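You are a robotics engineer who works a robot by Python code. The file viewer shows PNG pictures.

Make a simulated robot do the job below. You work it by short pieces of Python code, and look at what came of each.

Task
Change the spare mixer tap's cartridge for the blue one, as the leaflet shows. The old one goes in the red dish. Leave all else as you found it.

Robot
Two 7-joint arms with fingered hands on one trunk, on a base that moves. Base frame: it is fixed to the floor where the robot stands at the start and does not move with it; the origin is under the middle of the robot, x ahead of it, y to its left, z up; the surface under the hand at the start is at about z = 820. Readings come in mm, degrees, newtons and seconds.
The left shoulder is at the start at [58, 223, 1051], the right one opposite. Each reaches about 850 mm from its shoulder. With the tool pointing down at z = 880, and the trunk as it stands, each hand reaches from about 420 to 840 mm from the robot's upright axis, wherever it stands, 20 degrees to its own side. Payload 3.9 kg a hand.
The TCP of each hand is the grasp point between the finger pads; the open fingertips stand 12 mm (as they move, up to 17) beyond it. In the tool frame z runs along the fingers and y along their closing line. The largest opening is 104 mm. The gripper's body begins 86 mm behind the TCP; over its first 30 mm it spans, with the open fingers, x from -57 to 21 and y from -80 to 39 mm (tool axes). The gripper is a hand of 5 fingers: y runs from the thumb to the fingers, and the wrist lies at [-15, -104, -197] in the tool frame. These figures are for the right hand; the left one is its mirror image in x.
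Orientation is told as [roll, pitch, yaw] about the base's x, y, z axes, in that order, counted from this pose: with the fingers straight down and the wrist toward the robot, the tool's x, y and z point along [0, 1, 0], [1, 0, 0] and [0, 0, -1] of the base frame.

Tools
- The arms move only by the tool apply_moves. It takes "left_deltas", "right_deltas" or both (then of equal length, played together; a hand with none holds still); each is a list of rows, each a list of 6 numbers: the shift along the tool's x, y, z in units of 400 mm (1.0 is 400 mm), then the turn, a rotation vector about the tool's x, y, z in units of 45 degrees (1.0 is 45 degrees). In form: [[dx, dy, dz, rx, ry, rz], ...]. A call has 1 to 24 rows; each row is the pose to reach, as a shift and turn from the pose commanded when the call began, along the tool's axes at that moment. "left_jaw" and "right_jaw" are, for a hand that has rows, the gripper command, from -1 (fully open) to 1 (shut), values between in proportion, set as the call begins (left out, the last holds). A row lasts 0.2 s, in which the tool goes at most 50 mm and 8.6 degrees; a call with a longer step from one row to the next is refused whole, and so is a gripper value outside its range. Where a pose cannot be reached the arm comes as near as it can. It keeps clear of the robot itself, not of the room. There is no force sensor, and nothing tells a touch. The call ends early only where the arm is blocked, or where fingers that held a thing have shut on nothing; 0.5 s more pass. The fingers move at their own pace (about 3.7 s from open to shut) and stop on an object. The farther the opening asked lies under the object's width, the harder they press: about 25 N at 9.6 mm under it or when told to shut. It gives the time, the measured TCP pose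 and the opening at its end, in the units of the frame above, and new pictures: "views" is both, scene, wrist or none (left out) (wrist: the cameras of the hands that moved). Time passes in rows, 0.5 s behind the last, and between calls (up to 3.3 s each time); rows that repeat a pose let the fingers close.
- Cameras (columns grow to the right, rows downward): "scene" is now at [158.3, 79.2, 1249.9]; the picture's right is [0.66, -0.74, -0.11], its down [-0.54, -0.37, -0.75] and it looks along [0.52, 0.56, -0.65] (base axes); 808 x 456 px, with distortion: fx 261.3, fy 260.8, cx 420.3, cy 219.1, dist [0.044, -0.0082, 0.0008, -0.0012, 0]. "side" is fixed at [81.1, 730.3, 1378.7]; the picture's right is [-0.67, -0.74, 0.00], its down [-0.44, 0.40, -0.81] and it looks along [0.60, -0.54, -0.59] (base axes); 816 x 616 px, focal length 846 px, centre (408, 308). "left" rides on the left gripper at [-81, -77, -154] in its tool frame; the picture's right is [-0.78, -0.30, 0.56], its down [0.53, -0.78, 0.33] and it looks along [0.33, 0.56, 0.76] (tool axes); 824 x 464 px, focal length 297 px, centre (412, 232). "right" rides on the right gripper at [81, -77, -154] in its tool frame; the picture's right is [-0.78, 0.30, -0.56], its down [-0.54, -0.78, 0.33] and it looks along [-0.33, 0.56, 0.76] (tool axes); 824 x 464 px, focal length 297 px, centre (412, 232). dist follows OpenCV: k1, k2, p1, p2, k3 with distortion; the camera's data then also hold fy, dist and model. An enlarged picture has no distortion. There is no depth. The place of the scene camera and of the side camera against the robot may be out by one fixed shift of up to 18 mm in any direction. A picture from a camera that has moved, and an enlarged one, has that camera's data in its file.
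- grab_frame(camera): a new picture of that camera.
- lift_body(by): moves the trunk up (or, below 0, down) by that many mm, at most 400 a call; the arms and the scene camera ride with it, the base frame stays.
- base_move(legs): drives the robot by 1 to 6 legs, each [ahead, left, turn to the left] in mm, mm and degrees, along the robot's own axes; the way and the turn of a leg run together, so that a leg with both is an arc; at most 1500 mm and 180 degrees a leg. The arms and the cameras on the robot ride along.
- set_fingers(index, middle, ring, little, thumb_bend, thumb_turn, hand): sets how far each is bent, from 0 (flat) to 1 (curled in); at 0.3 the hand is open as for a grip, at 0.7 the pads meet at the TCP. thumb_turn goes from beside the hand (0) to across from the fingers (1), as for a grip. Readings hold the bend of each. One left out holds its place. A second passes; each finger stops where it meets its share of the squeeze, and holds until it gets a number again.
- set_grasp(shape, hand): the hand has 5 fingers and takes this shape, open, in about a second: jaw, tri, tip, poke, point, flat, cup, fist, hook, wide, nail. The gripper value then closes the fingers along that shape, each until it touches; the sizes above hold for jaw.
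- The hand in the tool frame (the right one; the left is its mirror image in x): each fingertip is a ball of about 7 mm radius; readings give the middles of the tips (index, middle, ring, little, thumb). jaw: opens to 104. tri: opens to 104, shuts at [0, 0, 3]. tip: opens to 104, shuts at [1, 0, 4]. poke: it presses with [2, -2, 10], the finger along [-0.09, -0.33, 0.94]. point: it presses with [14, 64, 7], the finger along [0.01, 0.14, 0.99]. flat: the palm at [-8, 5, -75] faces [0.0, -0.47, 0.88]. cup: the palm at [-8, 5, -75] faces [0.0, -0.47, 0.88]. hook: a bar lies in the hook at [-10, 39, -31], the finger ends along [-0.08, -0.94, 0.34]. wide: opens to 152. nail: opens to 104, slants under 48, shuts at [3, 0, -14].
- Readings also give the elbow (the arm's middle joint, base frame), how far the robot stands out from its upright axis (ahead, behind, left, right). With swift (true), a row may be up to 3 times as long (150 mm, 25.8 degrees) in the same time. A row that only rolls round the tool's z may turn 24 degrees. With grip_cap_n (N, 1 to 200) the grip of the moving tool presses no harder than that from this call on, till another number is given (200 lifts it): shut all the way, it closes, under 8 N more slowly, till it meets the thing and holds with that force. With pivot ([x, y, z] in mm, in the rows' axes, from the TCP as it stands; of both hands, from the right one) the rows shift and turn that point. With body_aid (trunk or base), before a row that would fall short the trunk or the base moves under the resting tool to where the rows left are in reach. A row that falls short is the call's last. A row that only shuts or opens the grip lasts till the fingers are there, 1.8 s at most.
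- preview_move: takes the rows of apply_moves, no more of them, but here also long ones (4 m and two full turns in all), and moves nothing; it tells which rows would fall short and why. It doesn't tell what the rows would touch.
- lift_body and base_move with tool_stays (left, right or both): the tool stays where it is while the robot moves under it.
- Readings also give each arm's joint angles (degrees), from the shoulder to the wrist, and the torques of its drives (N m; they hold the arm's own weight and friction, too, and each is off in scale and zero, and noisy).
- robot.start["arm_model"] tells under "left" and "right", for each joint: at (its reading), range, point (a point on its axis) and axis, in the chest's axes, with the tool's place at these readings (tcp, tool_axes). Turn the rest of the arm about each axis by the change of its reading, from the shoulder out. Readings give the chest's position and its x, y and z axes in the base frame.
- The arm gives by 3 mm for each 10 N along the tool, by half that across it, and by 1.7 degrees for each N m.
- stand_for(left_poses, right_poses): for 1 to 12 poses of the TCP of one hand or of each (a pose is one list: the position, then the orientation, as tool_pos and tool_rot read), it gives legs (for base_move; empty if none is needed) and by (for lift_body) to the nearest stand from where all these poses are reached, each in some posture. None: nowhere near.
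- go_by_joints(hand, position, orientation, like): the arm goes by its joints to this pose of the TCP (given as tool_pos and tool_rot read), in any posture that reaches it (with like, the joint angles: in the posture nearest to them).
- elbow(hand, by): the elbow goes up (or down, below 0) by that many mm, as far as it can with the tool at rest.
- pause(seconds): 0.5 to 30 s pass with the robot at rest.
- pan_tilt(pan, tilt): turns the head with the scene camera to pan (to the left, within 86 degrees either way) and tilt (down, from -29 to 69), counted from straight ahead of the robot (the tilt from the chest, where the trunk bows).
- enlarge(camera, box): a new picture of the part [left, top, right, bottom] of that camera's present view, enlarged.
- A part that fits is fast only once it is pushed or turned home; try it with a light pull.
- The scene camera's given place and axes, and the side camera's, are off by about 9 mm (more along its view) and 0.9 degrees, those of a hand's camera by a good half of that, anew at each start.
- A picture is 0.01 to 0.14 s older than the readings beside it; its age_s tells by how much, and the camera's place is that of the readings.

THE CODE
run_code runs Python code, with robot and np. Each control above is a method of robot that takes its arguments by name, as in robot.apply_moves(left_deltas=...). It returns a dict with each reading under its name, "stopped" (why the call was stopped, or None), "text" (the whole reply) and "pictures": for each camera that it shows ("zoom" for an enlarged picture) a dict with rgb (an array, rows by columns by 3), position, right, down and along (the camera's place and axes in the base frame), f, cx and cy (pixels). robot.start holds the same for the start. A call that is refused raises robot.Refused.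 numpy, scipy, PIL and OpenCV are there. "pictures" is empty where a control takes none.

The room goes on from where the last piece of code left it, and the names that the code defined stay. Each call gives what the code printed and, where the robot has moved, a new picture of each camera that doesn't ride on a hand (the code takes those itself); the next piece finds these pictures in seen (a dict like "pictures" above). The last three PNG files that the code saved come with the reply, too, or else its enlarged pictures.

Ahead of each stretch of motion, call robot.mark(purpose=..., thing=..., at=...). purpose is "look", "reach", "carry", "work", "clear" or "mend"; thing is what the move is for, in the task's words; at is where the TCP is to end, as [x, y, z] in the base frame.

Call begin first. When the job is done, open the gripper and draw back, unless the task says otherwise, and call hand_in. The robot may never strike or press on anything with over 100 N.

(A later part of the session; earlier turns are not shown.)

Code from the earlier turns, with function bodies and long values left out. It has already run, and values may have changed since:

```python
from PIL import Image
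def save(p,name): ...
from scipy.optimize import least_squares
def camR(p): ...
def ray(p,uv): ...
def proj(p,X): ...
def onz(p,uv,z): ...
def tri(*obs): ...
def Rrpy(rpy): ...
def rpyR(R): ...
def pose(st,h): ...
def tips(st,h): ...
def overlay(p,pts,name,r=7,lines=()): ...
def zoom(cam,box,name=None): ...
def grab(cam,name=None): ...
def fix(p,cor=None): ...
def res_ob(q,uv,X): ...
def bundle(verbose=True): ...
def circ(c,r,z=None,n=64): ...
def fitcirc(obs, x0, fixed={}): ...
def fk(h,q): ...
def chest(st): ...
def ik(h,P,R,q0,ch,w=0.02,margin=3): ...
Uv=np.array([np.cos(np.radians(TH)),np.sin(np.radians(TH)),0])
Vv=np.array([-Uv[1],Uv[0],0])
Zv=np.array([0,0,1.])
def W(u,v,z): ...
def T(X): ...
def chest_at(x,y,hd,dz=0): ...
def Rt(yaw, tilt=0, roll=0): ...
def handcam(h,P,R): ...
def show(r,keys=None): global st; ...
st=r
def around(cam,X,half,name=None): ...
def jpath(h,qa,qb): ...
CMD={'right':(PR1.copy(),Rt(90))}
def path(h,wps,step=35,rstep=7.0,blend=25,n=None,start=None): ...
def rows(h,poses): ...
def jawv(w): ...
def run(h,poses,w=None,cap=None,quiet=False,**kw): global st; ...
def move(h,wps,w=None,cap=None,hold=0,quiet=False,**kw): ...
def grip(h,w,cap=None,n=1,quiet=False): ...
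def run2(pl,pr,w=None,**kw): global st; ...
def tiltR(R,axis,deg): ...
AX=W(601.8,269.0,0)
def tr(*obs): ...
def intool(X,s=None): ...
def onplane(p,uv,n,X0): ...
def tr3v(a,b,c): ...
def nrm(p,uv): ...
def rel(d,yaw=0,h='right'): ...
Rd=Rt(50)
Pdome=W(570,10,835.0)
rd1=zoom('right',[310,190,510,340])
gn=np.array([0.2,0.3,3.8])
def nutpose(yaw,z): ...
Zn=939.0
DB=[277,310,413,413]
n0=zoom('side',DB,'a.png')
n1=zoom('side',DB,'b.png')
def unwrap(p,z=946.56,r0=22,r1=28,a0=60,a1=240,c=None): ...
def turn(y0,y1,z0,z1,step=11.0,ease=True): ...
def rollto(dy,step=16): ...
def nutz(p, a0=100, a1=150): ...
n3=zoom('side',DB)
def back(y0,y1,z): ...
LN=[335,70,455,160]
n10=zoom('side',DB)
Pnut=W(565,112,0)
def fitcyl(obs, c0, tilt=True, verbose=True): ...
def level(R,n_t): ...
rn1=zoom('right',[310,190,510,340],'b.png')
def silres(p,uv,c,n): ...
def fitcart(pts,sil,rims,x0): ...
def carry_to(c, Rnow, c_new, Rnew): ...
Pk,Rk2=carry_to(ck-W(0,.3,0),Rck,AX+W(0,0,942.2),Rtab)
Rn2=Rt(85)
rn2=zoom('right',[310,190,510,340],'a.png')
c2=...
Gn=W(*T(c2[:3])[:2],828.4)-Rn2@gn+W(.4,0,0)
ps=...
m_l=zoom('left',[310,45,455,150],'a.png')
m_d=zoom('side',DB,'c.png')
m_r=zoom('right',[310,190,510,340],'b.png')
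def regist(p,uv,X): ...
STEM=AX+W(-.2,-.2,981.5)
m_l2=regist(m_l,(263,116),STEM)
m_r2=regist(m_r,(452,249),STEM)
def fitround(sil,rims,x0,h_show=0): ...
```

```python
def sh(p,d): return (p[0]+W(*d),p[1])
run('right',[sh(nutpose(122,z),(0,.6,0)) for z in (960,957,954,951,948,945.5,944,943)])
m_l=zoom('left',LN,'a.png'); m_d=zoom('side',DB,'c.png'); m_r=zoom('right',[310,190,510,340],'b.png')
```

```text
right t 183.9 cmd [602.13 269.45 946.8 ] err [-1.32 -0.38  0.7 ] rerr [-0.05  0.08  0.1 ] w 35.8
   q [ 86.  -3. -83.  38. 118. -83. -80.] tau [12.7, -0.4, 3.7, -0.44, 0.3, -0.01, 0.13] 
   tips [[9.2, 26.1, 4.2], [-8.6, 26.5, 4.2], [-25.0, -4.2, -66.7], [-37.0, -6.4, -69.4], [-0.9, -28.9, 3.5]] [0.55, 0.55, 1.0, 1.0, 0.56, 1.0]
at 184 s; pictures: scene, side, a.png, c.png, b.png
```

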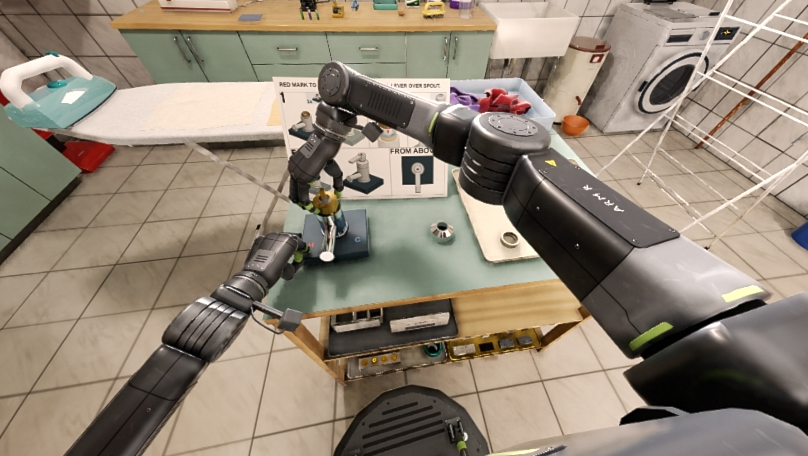

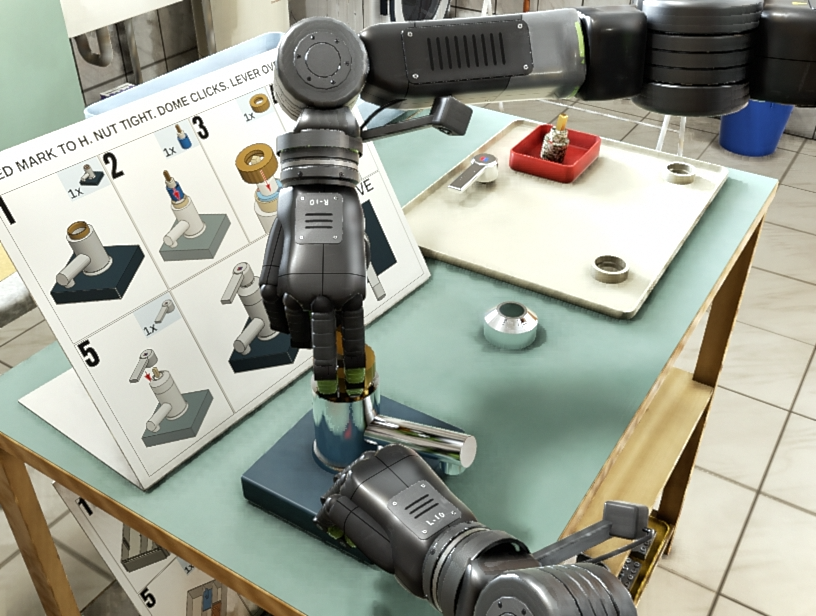

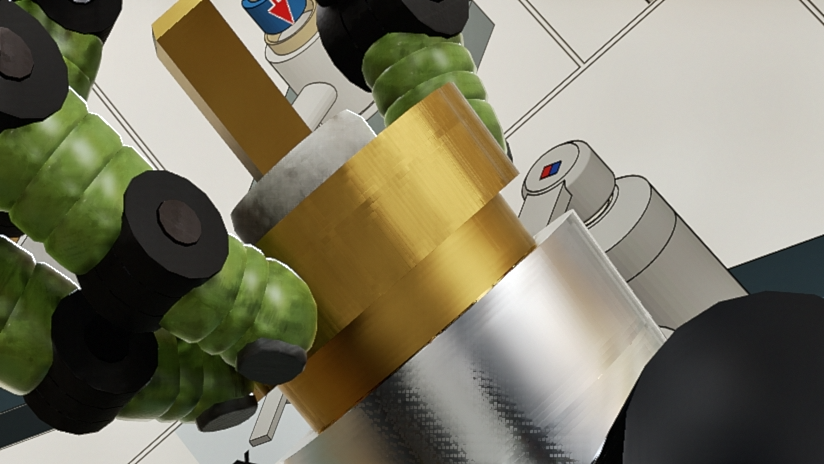

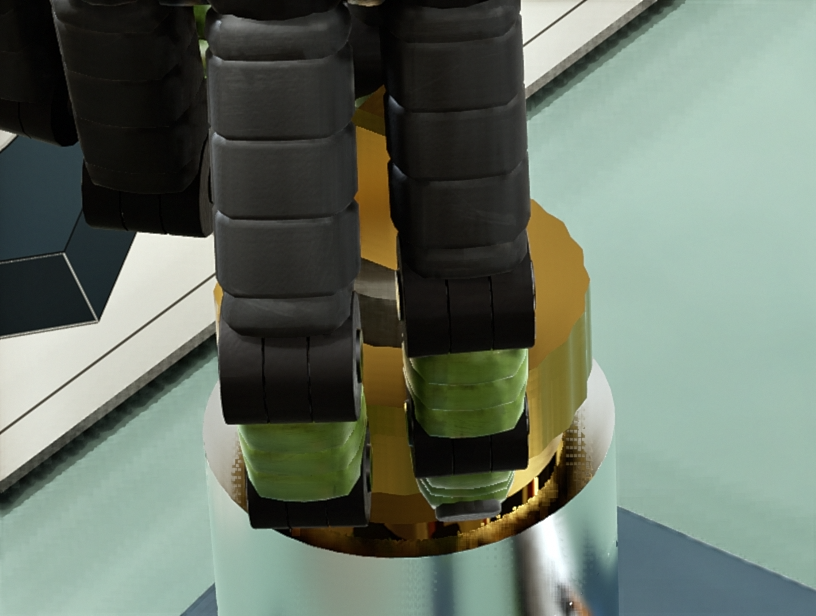

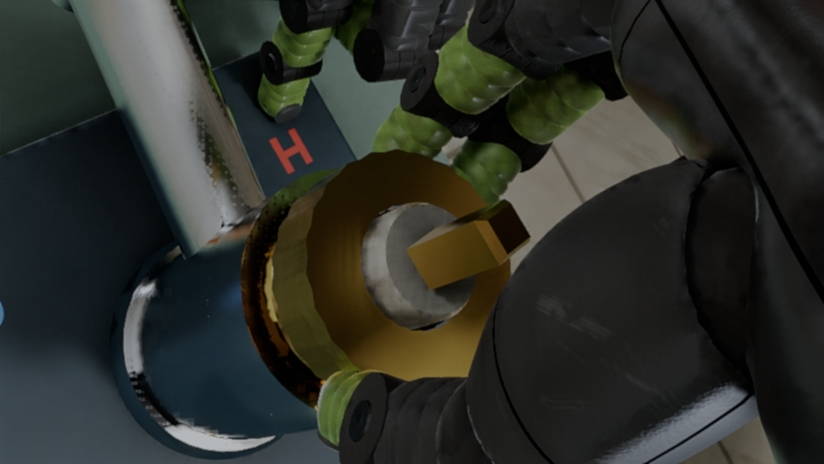

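```python
robot.mark(purpose='work',thing='nut',at=nutpose(-25,Zn)[0].tolist())
run('right',turn(122,-25,942.3,941.2,step=8.3))
m_l=zoom('left',LN,'a.png'); s1=zoom('side',DB,'b.png')
Image.fromarray(np.vstack([unwrap(p,z=946.56+1.5*a/360,r0=22,r1=28) for p,a in ((n0,0),(n10,966),(s1,951))])).save('c.png')
```

```text
right t 188.1 cmd [601.44 268.95 945.  ] err [-0.05 -0.36  2.3 ] rerr [ 0.09 -0.04 -0.3 ] w 36.1
   q [ 93.  -5. -98.  74.  58. -94. 108.] tau [9.8, -1.83, 4.42, -0.64, -0.21, -0.1, 0.21] 
   tips [[9.3, 26.4, 3.7], [-7.7, 27.0, 4.7], [-25.0, -4.2, -66.7], [-37.0, -6.4, -69.4], [-0.6, -29.6, 2.7]] [0.54, 0.55, 1.0, 1.0, 0.55, 1.0]
at 188 s; pictures: scene, side, a.png, b.png, c.png
```

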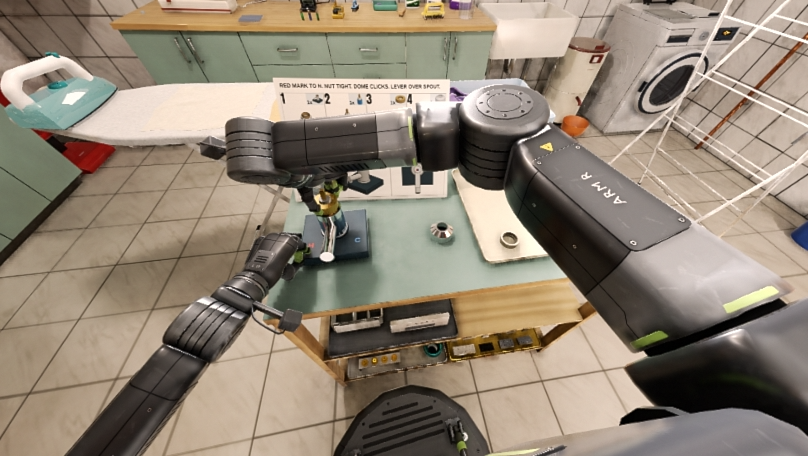

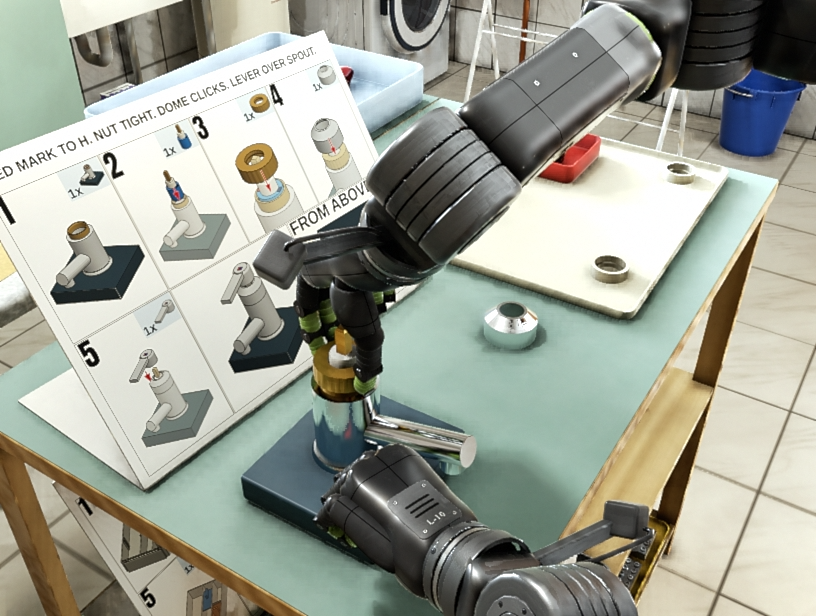

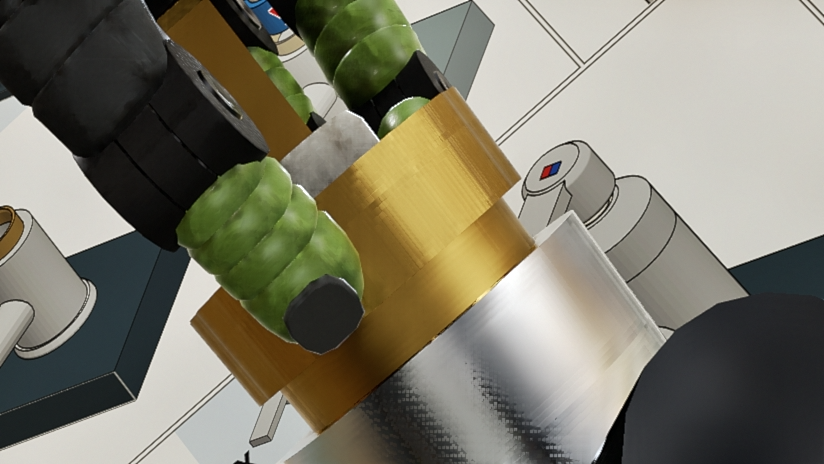

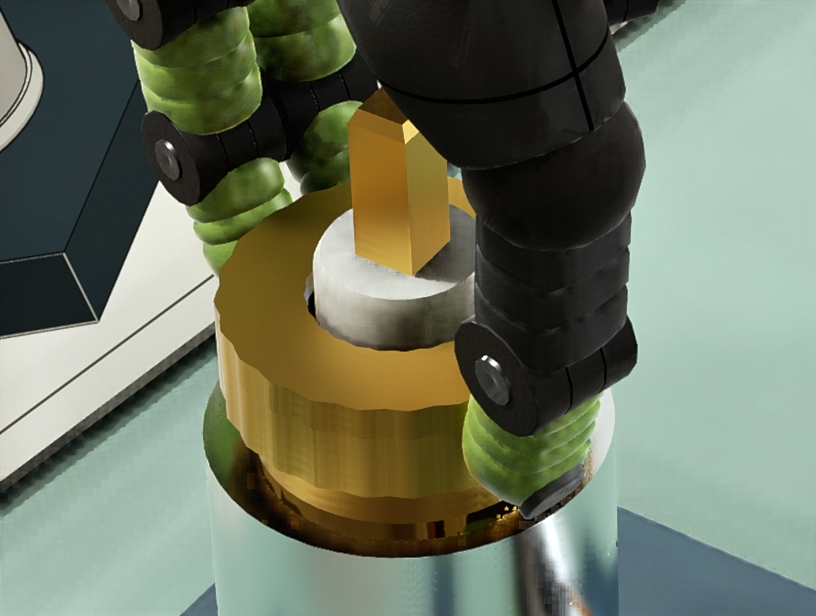

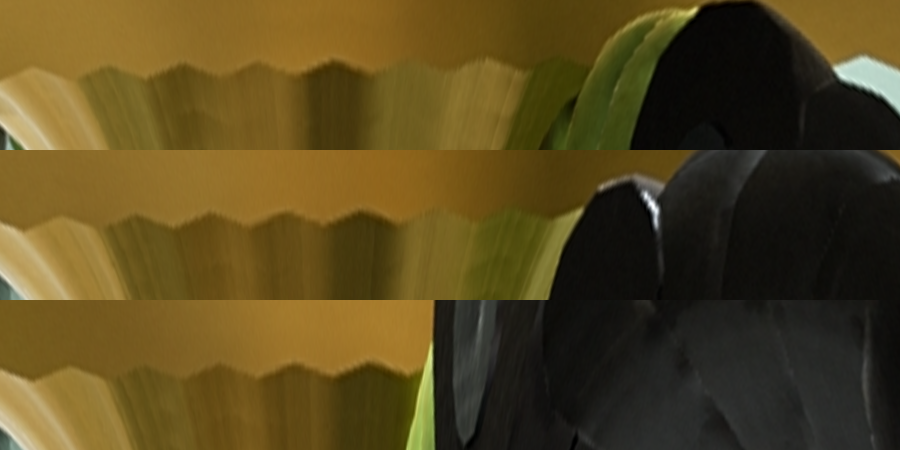

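```python
ang=951; log=[(n0,0)]
def stroke_in():
    global ang
    z=Zn+1.5*ang/360
    run('right',back(-25,122,z+.3),w=60,quiet=True)
    run('right',[CMD['right']]+turn(122,-25,z+.3,z-1.0,step=8.3),w=0,quiet=True); ang-=147
    log.append((zoom('side',DB),ang))
for i in range(3): stroke_in()
Image.fromarray(np.vstack([unwrap(p,z=946.56+1.5*a/360,r0=22,r1=28) for p,a in log])).save('c.png'); zoom('left',LN,'a.png'); print(ang)
```

```text
right t 191.8 cmd [601.44 268.95 947.06] err [ 2.21 -0.83  0.24] rerr [0.25 0.16 0.2 ] w 61.5
right t 197.0 cmd [601.44 268.95 945.76] err [-0.43 -0.25  1.44] rerr [-0.04 -0.09 -0.1 ] w 37.1
right t 200.8 cmd [601.44 268.95 946.45] err [ 0.4  -0.6   0.35] rerr [ 0.05 -0.08  0.2 ] w 60.5
right t 206.0 cmd [601.44 268.95 945.15] err [-0.89  0.31  0.05] rerr [ 0.13  0.27 -0.  ] w 37.4
right t 209.7 cmd [601.44 268.95 945.84] err [-1.19  0.71 -0.34] rerr [ 0.02 -0.22  0.3 ] w 59.6
right t 214.9 cmd [601.44 268.95 944.54] err [-0.77  0.37  0.26] rerr [-0.09  0.04  0.1 ] w 36.8
510
at 215 s; pictures: scene, side, c.png, a.png
```

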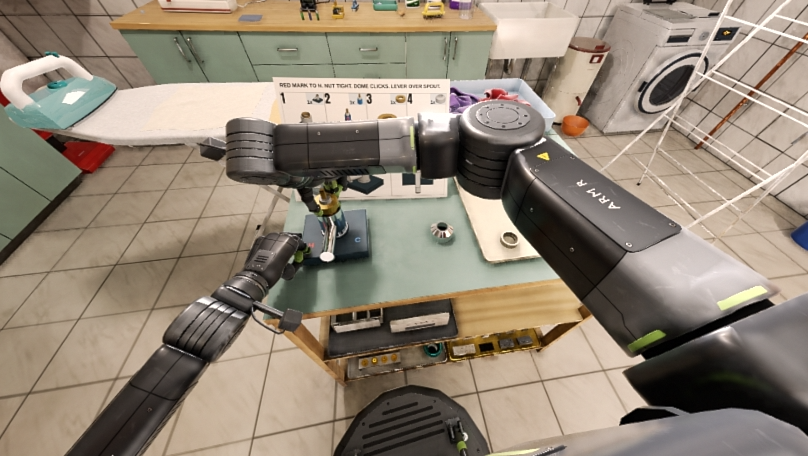

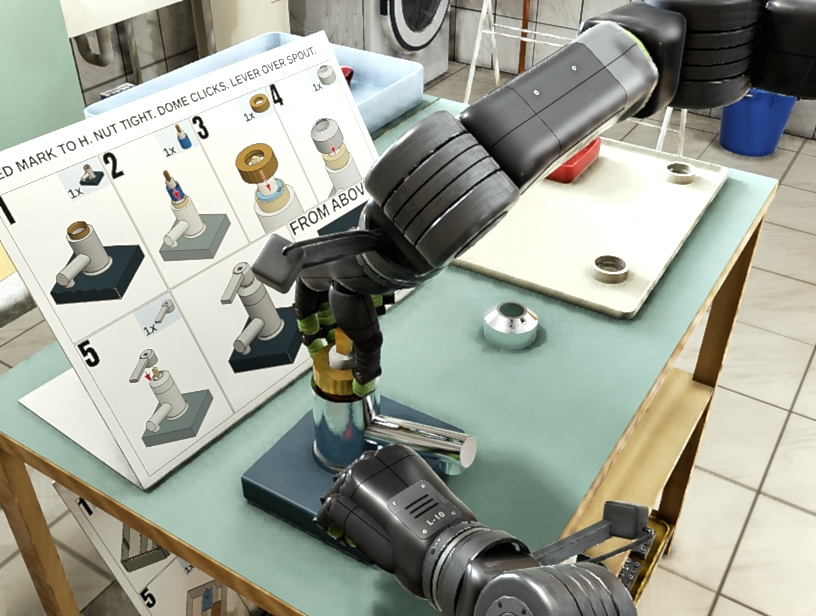

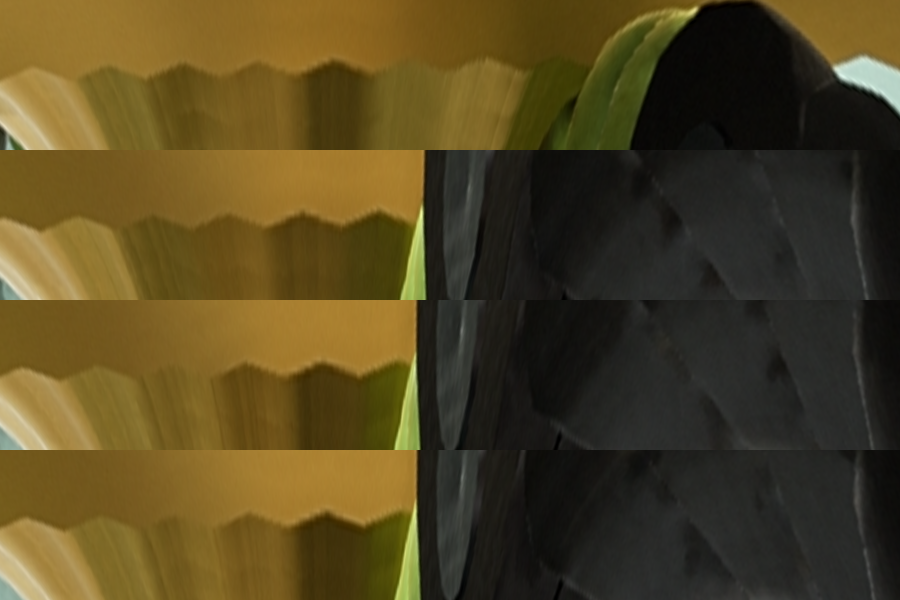

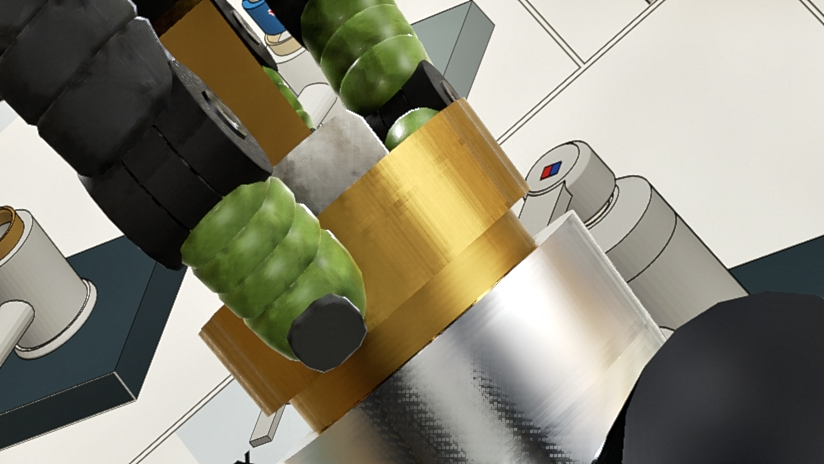

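```python
for i in range(3): stroke_in()
Image.fromarray(np.vstack([unwrap(p,z=946.56+1.5*a/360,r0=22,r1=28) for p,a in log[:1]+log[-4:]])).save('c.png'); zoom('left',LN,'a.png'); print(ang); show(st)
```

```text
right t 218.7 cmd [601.44 268.95 945.22] err [0.48 1.05 0.08] rerr [0.15 0.33 0.  ] w 61.2
right t 223.9 cmd [601.44 268.95 943.92] err [ 0.54  0.19 -0.52] rerr [ 0.09 -0.04  0.1 ] w 35.8
right t 227.6 cmd [601.44 268.95 944.61] err [ 0.96 -1.19  0.39] rerr [0.2  0.24 0.2 ] w 61.1
right t 232.9 cmd [601.44 268.95 943.31] err [-0.48  0.29 -0.61] rerr [ 0.05 -0.36 -0.3 ] w 37.6
right t 236.6 cmd [601.44 268.95 944.  ] err [-0.54  1.14  1.3 ] rerr [ 0.24 -0.2   0.3 ] w 60.4
right t 241.8 cmd [601.44 268.95 942.7 ] err [0.2  0.82 1.3 ] rerr [ 0.14 -0.18 -0.3 ] w 37.0
69
t 241.8 stopped None
left T [541.62 329.19 856.  ] rot [-0.3, -35.1, -3.2] w 0.0 q [  4.  37. -26. 121.   7. -33.  29.] tau [5.15, 4.11, 2.43, 4.54, -0.19, 0.19, 0.0]
   tips [[-1.4, 3.2, 4.0], [9.0, -4.3, -47.3], [25.2, -6.5, -55.6], [36.9, -8.7, -61.6], [-6.4, -2.9, -41.0]] bend [0.69, 0.93, 0.95, 0.96, 1.0, 1.0]
right T [601.64 269.76 944.  ] rot [0.2, -0.1, -8.7] w 37.0 q [ 91.  -5. -95.  74.  54. -96. 107.] tau [11.82, 0.8, 4.91, -1.38, -1.02, -1.04, 0.13]
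   tips [[9.9, 28.6, 4.4], [-8.5, 27.5, 3.9], [-26.7, -5.1, -64.7], [-37.0, -6.0, -70.1], [1.2, -28.6, 3.4]] bend [0.54, 0.54, 1.0, 1.0, 0.55, 1.0]
at 242 s; pictures: scene, side, c.png, a.png
```

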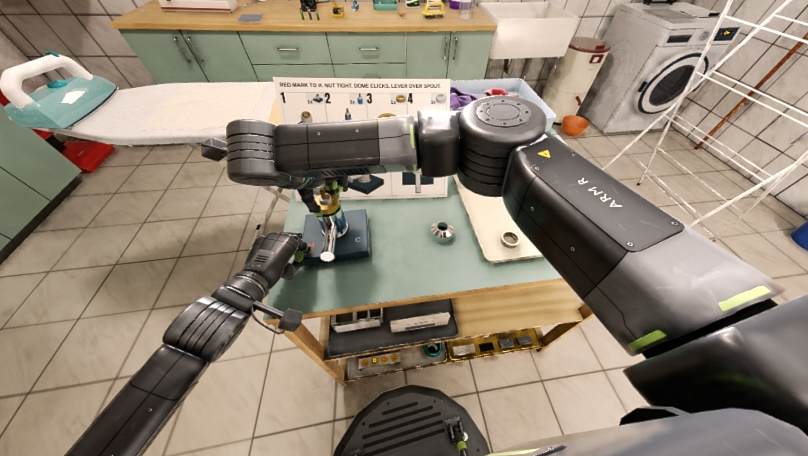

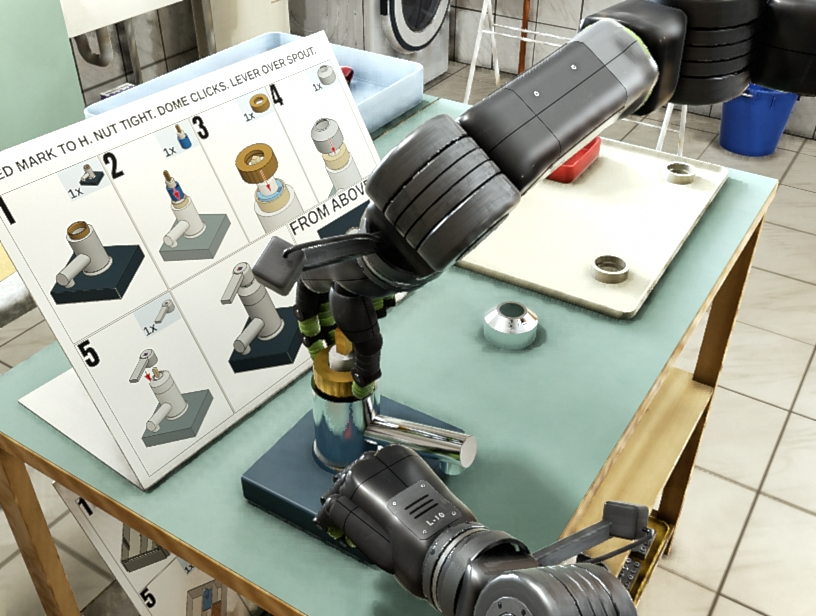

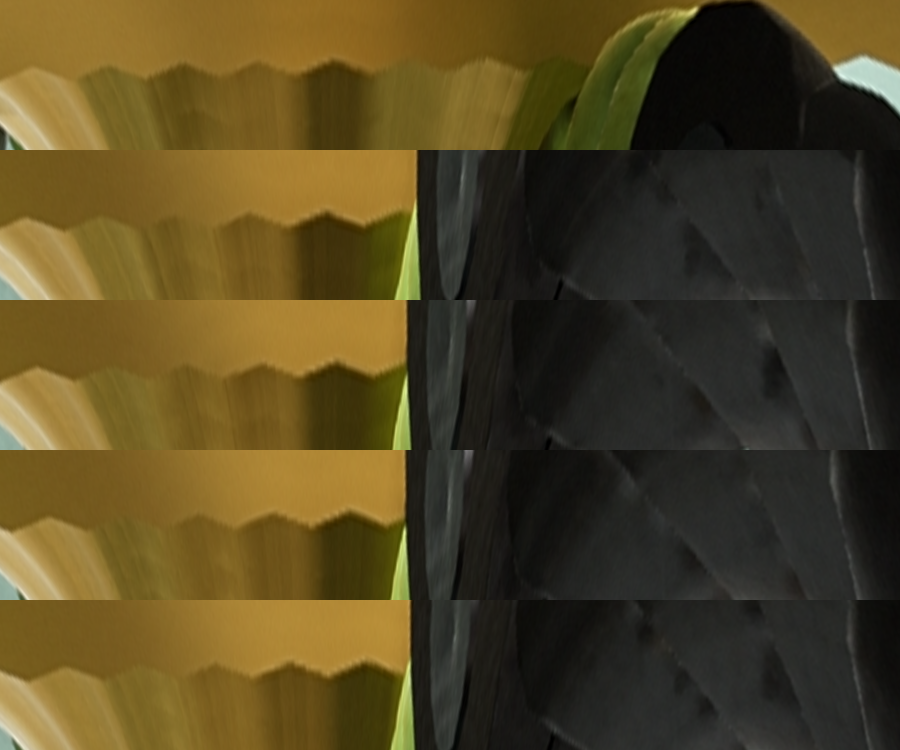

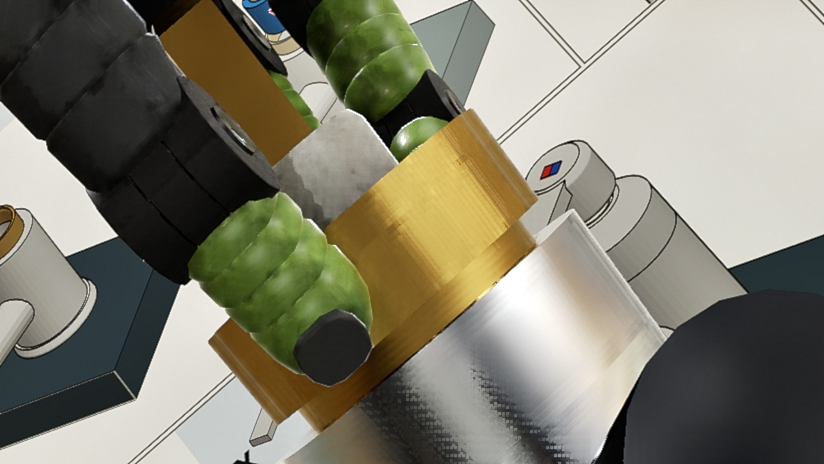

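```python
from scipy.ndimage import gaussian_filter
def nutphase(p,a0=95,a1=150,z=946.56):
    im=unwrap(p,z=z,r0=22,r1=28,a0=a0,a1=a1).astype(float)
    g=np.linalg.norm(gaussian_filter(np.log(im+8),(2.5,4,0),order=(1,0,0)),axis=2); g/=g[30:110].max(0)+1e-9
    a=np.linspace(a0,a1,900); best=[]
    for ph in np.arange(0,15,.25):
        tri_=np.abs(((a-ph+7.5)%15)-7.5)/7.5
        for y0 in np.arange(40,80,.5):
            y=y0+13*tri_-0.06*(a-127); yi=y.astype(int); fr=y-yi; j=np.arange(900)
            best.append(((g[yi,j]*(1-fr)+g[yi+1,j]*fr).mean(),ph,y0))
    s,ph,y0=max(best); return round(s,2),ph,y0
for p,a in [(n0,0),(n1,44),(n3,117)]: print(a,nutphase(p,100,138),nutphase(p,125,170))
print(nutphase(log[-1][0],100,138))
pr=back(-25,95,Zn+.4)
run('right',pr[:1],w=60,quiet=True); pr=pr[1:]
P,R=CMD['left']; pl=[(P+W(0,0,-3.0*(i+1)/len(pr)),R) for i in range(len(pr))]
run2(pl,pr)
run('right',[CMD['right']]+turn(95,48,Zn+.4,Zn-.3,step=7),w=0)
f1=zoom('side',DB,'a.png'); print(nutphase(f1,100,138),nutphase(f1,125,170))
```

```text
0 (np.float64(0.96), np.float64(6.75), np.float64(61.5)) (np.float64(0.89), np.float64(7.0), np.float64(60.0))
44 (np.float64(0.93), np.float64(5.25), np.float64(55.0)) (np.float64(0.87), np.float64(5.75), np.float64(55.0))
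117 (np.float64(0.94), np.float64(4.25), np.float64(47.5)) (np.float64(0.9), np.float64(5.25), np.float64(46.5))
(np.float64(0.97), np.float64(13.0), np.float64(55.0))
right t 243.3 cmd [601.44 268.95 942.7 ] err [-0.32 -1.64  0.9 ] rerr [ 0.09 -0.04 -0.1 ] w 61.3
t 246.2 stopped None
left T [542.34 328.45 854.7 ] rot [-0.2, -35.3, -3.3] w 0.0 q [  4.  37. -26. 120.   7. -32.  29.] tau [3.79, 4.59, 1.43, 3.48, 0.03, -0.24, -0.02]
   tips [[-1.4, 3.2, 4.0], [9.0, -4.3, -47.3], [25.2, -6.5, -55.6], [36.9, -8.7, -61.6], [-6.4, -2.9, -41.0]] bend [0.68, 0.93, 0.95, 0.96, 1.0, 1.0]
right T [601.11 269.71 942.7 ] rot [0.1, -0.3, 111.7] w 61.3 q [ 83.   9. -82.  62. 104. -64. -44.] tau [12.95, -1.91, 6.14, 0.42, 0.8, 0.36, 0.16]
   tips [[9.0, 37.6, 3.6], [-7.4, 36.6, 3.9], [-25.6, -6.5, -54.3], [-37.2, -9.9, -62.4], [-0.1, -37.3, 3.2]] bend [0.47, 0.47, 0.95, 0.96, 0.46, 0.99]
right t 249.4 cmd [601.75 268.64 942.5 ] err [0.12 0.11 0.4 ] rerr [ 0.3  -0.27  0.1 ] w 36.6
   q [ 91.  14. -96.  85.  70. -51.  34.] tau [13.71, 0.21, 6.99, -1.42, -1.27, 0.45, 0.16] 
   tips [[9.1, 26.9, 3.6], [-7.3, 26.9, 3.6], [-24.7, -4.7, -65.0], [-36.9, -6.8, -70.1], [0.5, -29.0, 3.0]] [0.55, 0.55, 1.0, 1.0, 0.55, 1.0]
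(np.float64(0.91), np.float64(11.75), np.float64(59.5)) (np.float64(0.88), np.float64(12.0), np.float64(59.0))
at 249 s; pictures: scene, side, a.png
```

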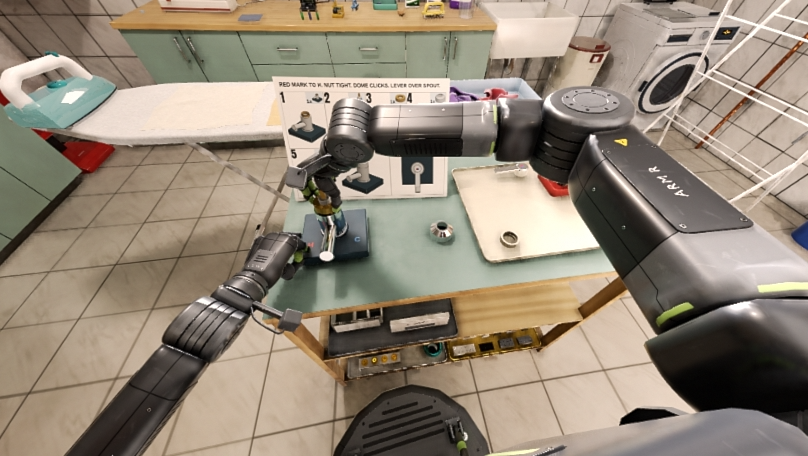

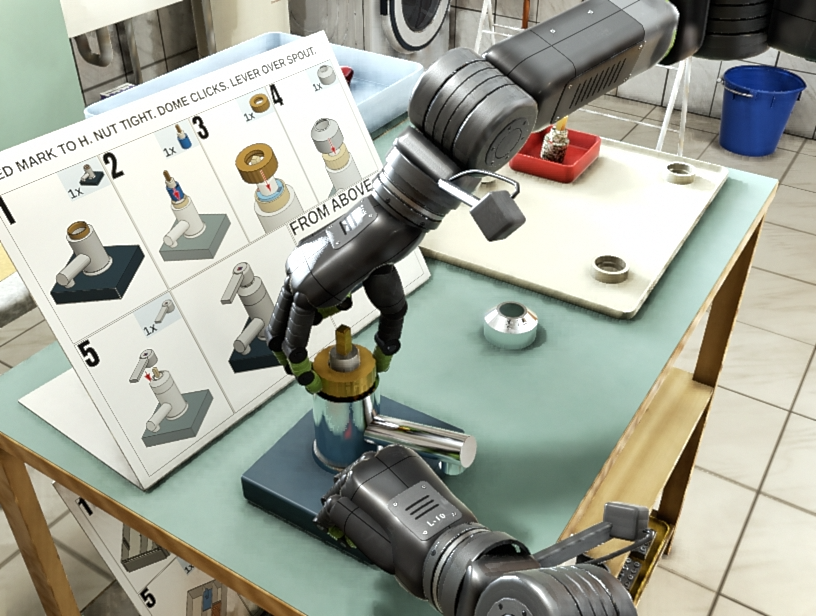

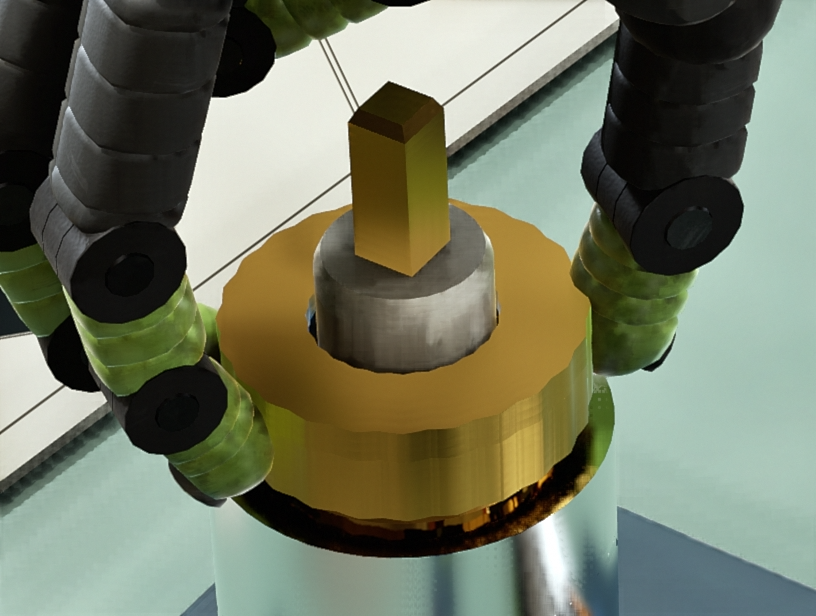

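```python
y=48; ph=11.9; tot=0
for i in range(6):
    run('right',[nutpose(y-d,Zn-.5) for d in (3,6,9)]); y-=9
    f1=zoom('side',DB,'a.png'); a,b=nutphase(f1,100,138),nutphase(f1,120,155); p2=b[1]
    d=(ph-p2+2)%15-2; tot+=d; ph=p2; print('yaw',y,[float(v) for v in a+b],'turned',d,tot)
    if d<2: break
zoom('left',LN,'b.png')
```

```text
right t 250.3 cmd [601.69 268.66 942.3 ] err [-0.02  0.16  0.6 ] rerr [ 0.11 -0.3   0.2 ] w 36.3
   q [ 92.  13. -96.  87.  63. -56.  48.] tau [13.06, -0.09, 6.84, -1.5, -0.88, 0.27, 0.17] 
   tips [[9.1, 26.9, 3.6], [-7.3, 26.9, 3.6], [-24.7, -4.7, -65.0], [-36.9, -6.8, -70.1], [-0.4, -29.3, 2.9]] [0.55, 0.55, 1.0, 1.0, 0.55, 1.0]
yaw 39 [0.94, 2.5, 60.5, 0.93, 2.75, 60.5] turned 9.15 9.15
right t 251.3 cmd [601.64 268.68 942.3 ] err [0.06 0.23 0.5 ] rerr [ 0.24 -0.21  0.3 ] w 36.8
   q [ 92.  11. -97.  87.  58. -60.  60.] tau [13.05, 1.75, 6.72, -1.66, -1.46, -0.09, 0.2] 
   tips [[9.6, 27.7, 4.1], [-8.9, 27.6, 4.3], [-24.8, -3.6, -66.3], [-37.5, -4.9, -70.0], [0.4, -28.5, 2.4]] [0.55, 0.55, 1.0, 1.0, 0.55, 1.0]
yaw 30 [0.84, 7.0, 62.5, 0.88, 6.5, 62.0] turned 11.25 20.4
right t 252.4 cmd [601.59 268.71 942.3 ] err [-0.06  0.67  0.5 ] rerr [-0.09 -0.04  0.1 ] w 36.7
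   q [ 92.   9. -97.  87.  55. -67.  70.] tau [13.22, 2.45, 5.95, -2.03, -1.53, -0.54, 0.22] 
   tips [[9.6, 27.7, 4.1], [-8.9, 27.6, 4.3], [-24.8, -3.6, -66.3], [-37.5, -4.9, -70.0], [0.0, -30.0, 2.8]] [0.55, 0.55, 1.0, 1.0, 0.55, 1.0]
yaw 21 [0.95, 14.75, 62.5, 0.92, 0.0, 62.0] turned 6.5 26.9
right t 253.4 cmd [601.55 268.74 942.3 ] err [ 0.25  2.95 -0.3 ] rerr [ 0.18 -0.37  0.3 ] w 36.6
   q [ 93.   6. -98.  86.  54. -72.  80.] tau [13.07, 1.99, 5.96, -2.05, -1.32, -0.75, 0.19] 
   tips [[9.6, 27.7, 4.1], [-8.9, 27.6, 4.3], [-24.8, -3.6, -66.3], [-37.5, -4.9, -70.0], [-1.8, -29.0, 3.1]] [0.55, 0.55, 1.0, 1.0, 0.58, 1.0]
yaw 12 [0.96, 9.0, 63.5, 0.89, 9.25, 63.0] turned 5.75 32.65
right t 254.3 cmd [601.51 268.78 942.3 ] err [ 0.59  2.51 -0.3 ] rerr [ 0.22 -0.29  0.9 ] w 36.4
   q [ 93.   4. -98.  85.  54. -78.  87.] tau [12.47, 1.84, 5.9, -1.92, -1.24, -0.82, 0.34] 
   tips [[9.6, 27.7, 4.1], [-8.3, 26.5, 4.6], [-24.8, -3.6, -66.3], [-37.5, -4.9, -70.0], [-3.0, -28.9, 3.0]] [0.55, 0.54, 1.0, 1.0, 0.58, 1.0]
yaw 3 [0.96, 3.75, 64.5, 0.94, 3.75, 64.0] turned 5.5 38.15
right t 255.4 cmd [601.48 268.83 942.3 ] err [0.41 0.02 0.5 ] rerr [ 0.07 -0.31  0.7 ] w 36.3
   q [ 92.   1. -97.  82.  54. -84.  94.] tau [12.12, 1.74, 5.91, -1.19, -1.09, -0.84, 0.44] 
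   tips [[9.6, 27.7, 4.1], [-7.0, 27.5, 4.2], [-24.8, -3.6, -66.3], [-37.5, -4.9, -70.0], [-3.0, -28.9, 3.0]] [0.55, 0.54, 1.0, 1.0, 0.58, 1.0]
yaw -6 [0.97, 12.25, 65.0, 0.92, 12.25, 65.0] turned 6.5 44.65
at 255 s; pictures: scene, side, a.png, b.png
```

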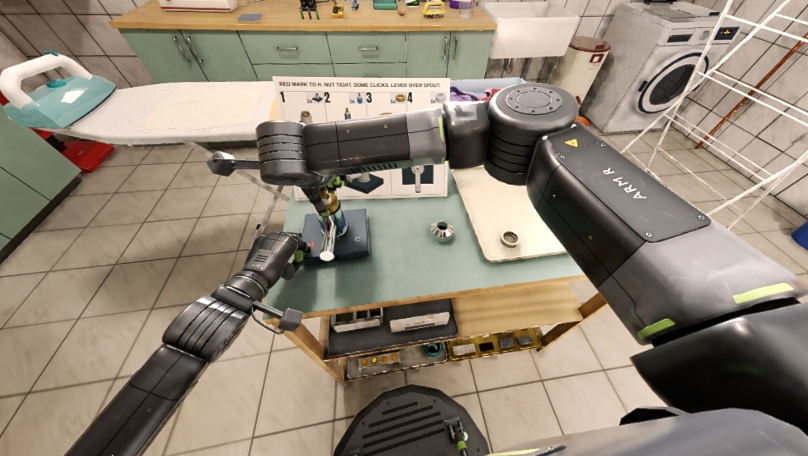

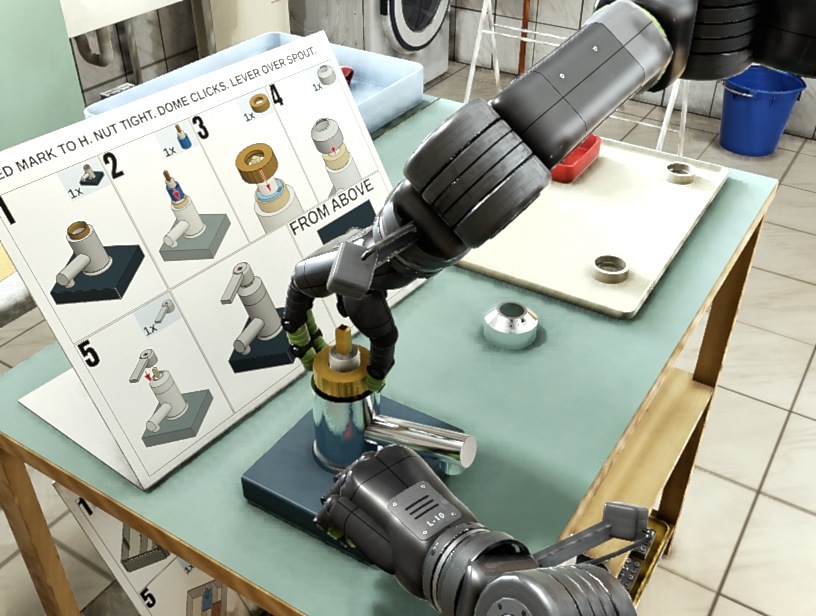

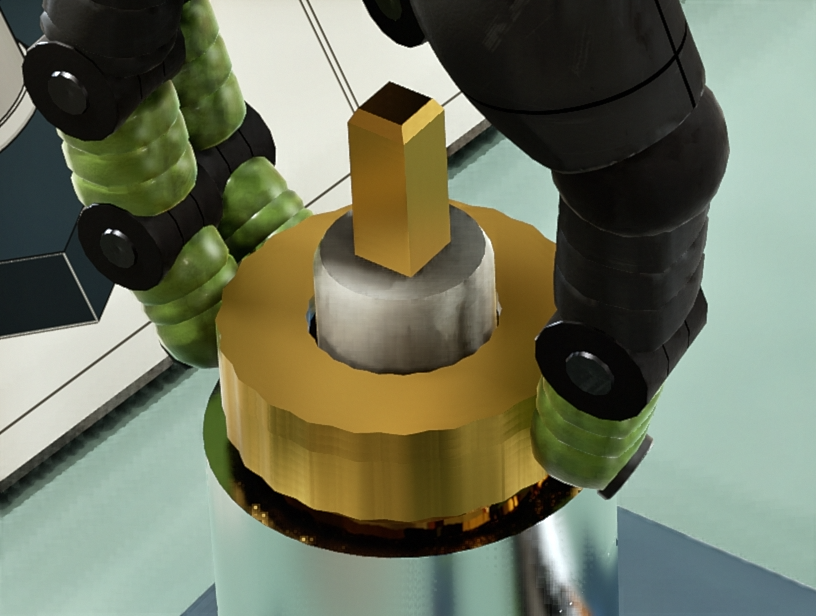

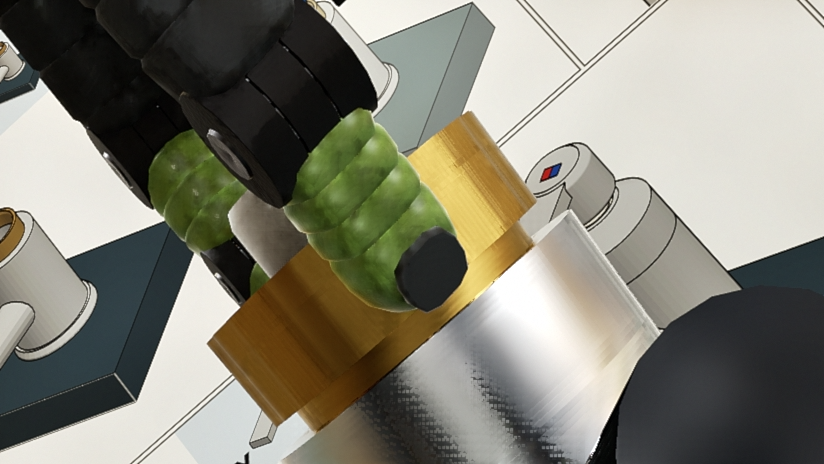

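```python
for i in range(3):
    run('right',[nutpose(y-d,Zn-.5) for d in (3,6,9)]); y-=9
    f1=zoom('side',DB,'a.png'); a=nutphase(f1,95,128); p2=a[1]
    d=(ph-p2+2)%15-2; tot+=d; ph=p2; print('yaw',y,[float(v) for v in a],'turned',d,tot)
    if d<2: break
zoom('left',LN,'b.png')
```

```text
right t 256.4 cmd [601.46 268.88 942.3 ] err [0.11 2.04 0.  ] rerr [ 0.05 -0.22  1.  ] w 36.0
   q [ 92.  -2. -96.  79.  54. -89. 100.] tau [11.69, 2.22, 4.92, -1.28, -0.58, -1.44, 0.35] 
   tips [[9.5, 26.1, 4.0], [-7.2, 27.7, 3.5], [-24.8, -3.6, -66.3], [-37.5, -4.9, -70.0], [5.5, -29.9, 3.5]] [0.55, 0.54, 1.0, 1.0, 0.55, 0.98]
yaw -15 [0.96, 8.0, 65.5] turned 4.25 48.9
right t 257.4 cmd [601.44 268.94 942.3 ] err [-0.11  2.58  0.  ] rerr [-0.04 -0.09  1.1 ] w 35.3
   q [ 88.  -4. -92.  74.  51. -97. 104.] tau [12.34, 1.42, 4.63, -1.25, -0.52, -1.46, 0.38] 
   tips [[10.0, 25.7, 4.5], [-8.9, 28.4, 3.9], [-24.8, -3.6, -66.3], [-37.5, -4.9, -70.0], [0.0, -28.5, 2.3]] [0.55, 0.54, 1.0, 1.0, 0.56, 1.0]
yaw -24 [0.97, 8.0, 65.0] turned 0.0 48.9
at 257 s; pictures: scene, side, a.png, b.png
```

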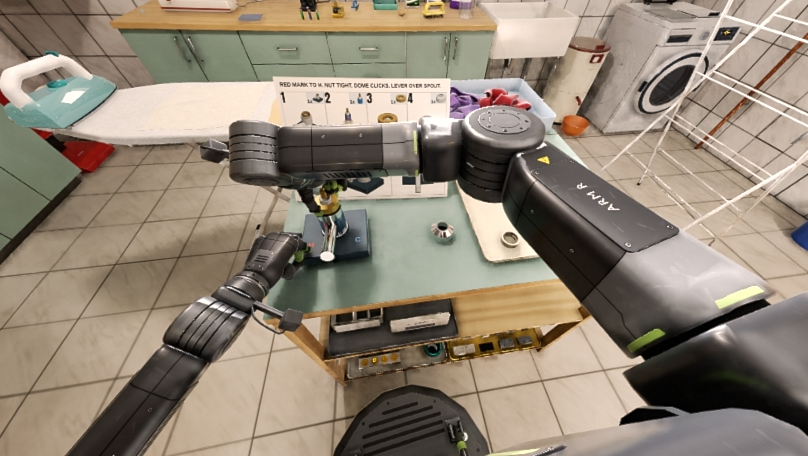

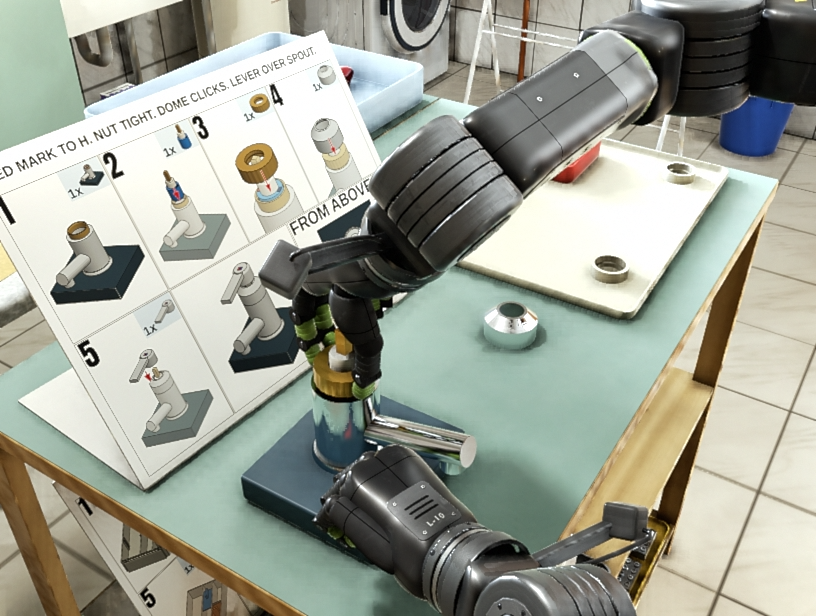

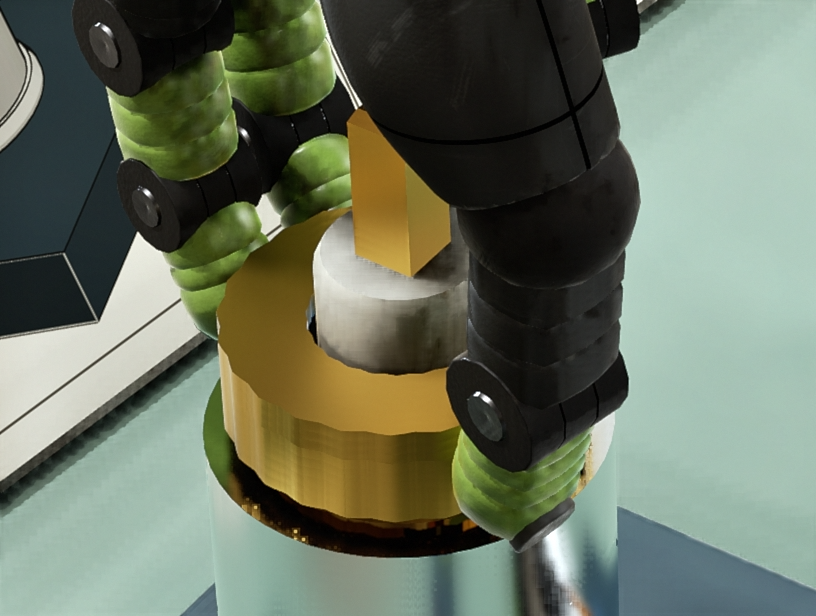

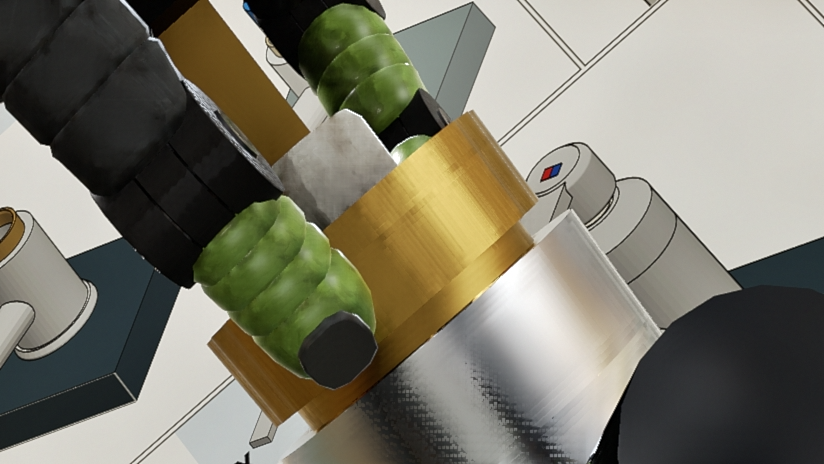

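```python
robot.mark(purpose='clear',thing='nut',at=nutpose(0,1005)[0].tolist())
grip('right',72,quiet=True)
f2=zoom('side',DB); print([float(v) for v in nutphase(f2,95,128)])
dpts=[(299,716),(310,660),(345,612),(395,593),(445,606),(485,640),(310,780),(340,825),(390,862),(430,870)]
c2,e=fitcirc([(rd1,[(u,v-464) for u,v in dpts])],[*Pdome[:2],840.3,27.5],{2:840.3}); print(T(c2[:3]),c2[3],e)
Gd2=W(*T(c2[:3])[:2],831.0)-Rd@gn
robot.mark(purpose='reach',thing='dome',at=Gd2.tolist())
move('right',[nutpose(-12,1005),(W(580,110,1000),Rt(30)),(Gd2+W(0,0,80),Rd),(Gd2+W(0,0,30),Rd)],step=35,rstep=7.5,blend=28)
rd2=zoom('right',[310,190,510,340],'a.png'); f3=zoom('side',DB,'b.png'); print([float(v) for v in nutphase(f3,100,138)])
```

```text
right t 259.0 cmd [601.44 268.94 942.3 ] err [ 1.69 -0.46  0.3 ] rerr [-0.26 -0.1  -0.  ] w 71.6
[0.98, 8.75, 65.5]
[568.49   9.88 840.3 ] 27.67766221540083 [-0.2 -0.4 -0.1  0.5  0.3 -0.4  0.4  0.   0.  -0.1]
right t 263.0 cmd [568.45   9.52 864.8 ] err [ 1.51 -0.06  0.6 ] rerr [ 0.06  0.08 -0.  ] w 71.2
   q [ 77.  55. -92. 106.  73. -42.   7.] tau [8.79, 0.94, 6.47, 0.86, -0.14, 0.63, 0.22] 
   tips [[9.0, 43.3, 4.1], [-8.5, 44.1, 3.1], [-25.0, -6.1, -54.7], [-36.2, -7.5, -61.8], [0.1, -44.4, 2.2]] [0.42, 0.42, 0.95, 0.96, 0.44, 0.99]
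[0.98, 8.75, 66.5]
at 263 s; pictures: scene, side, a.png, b.png
```

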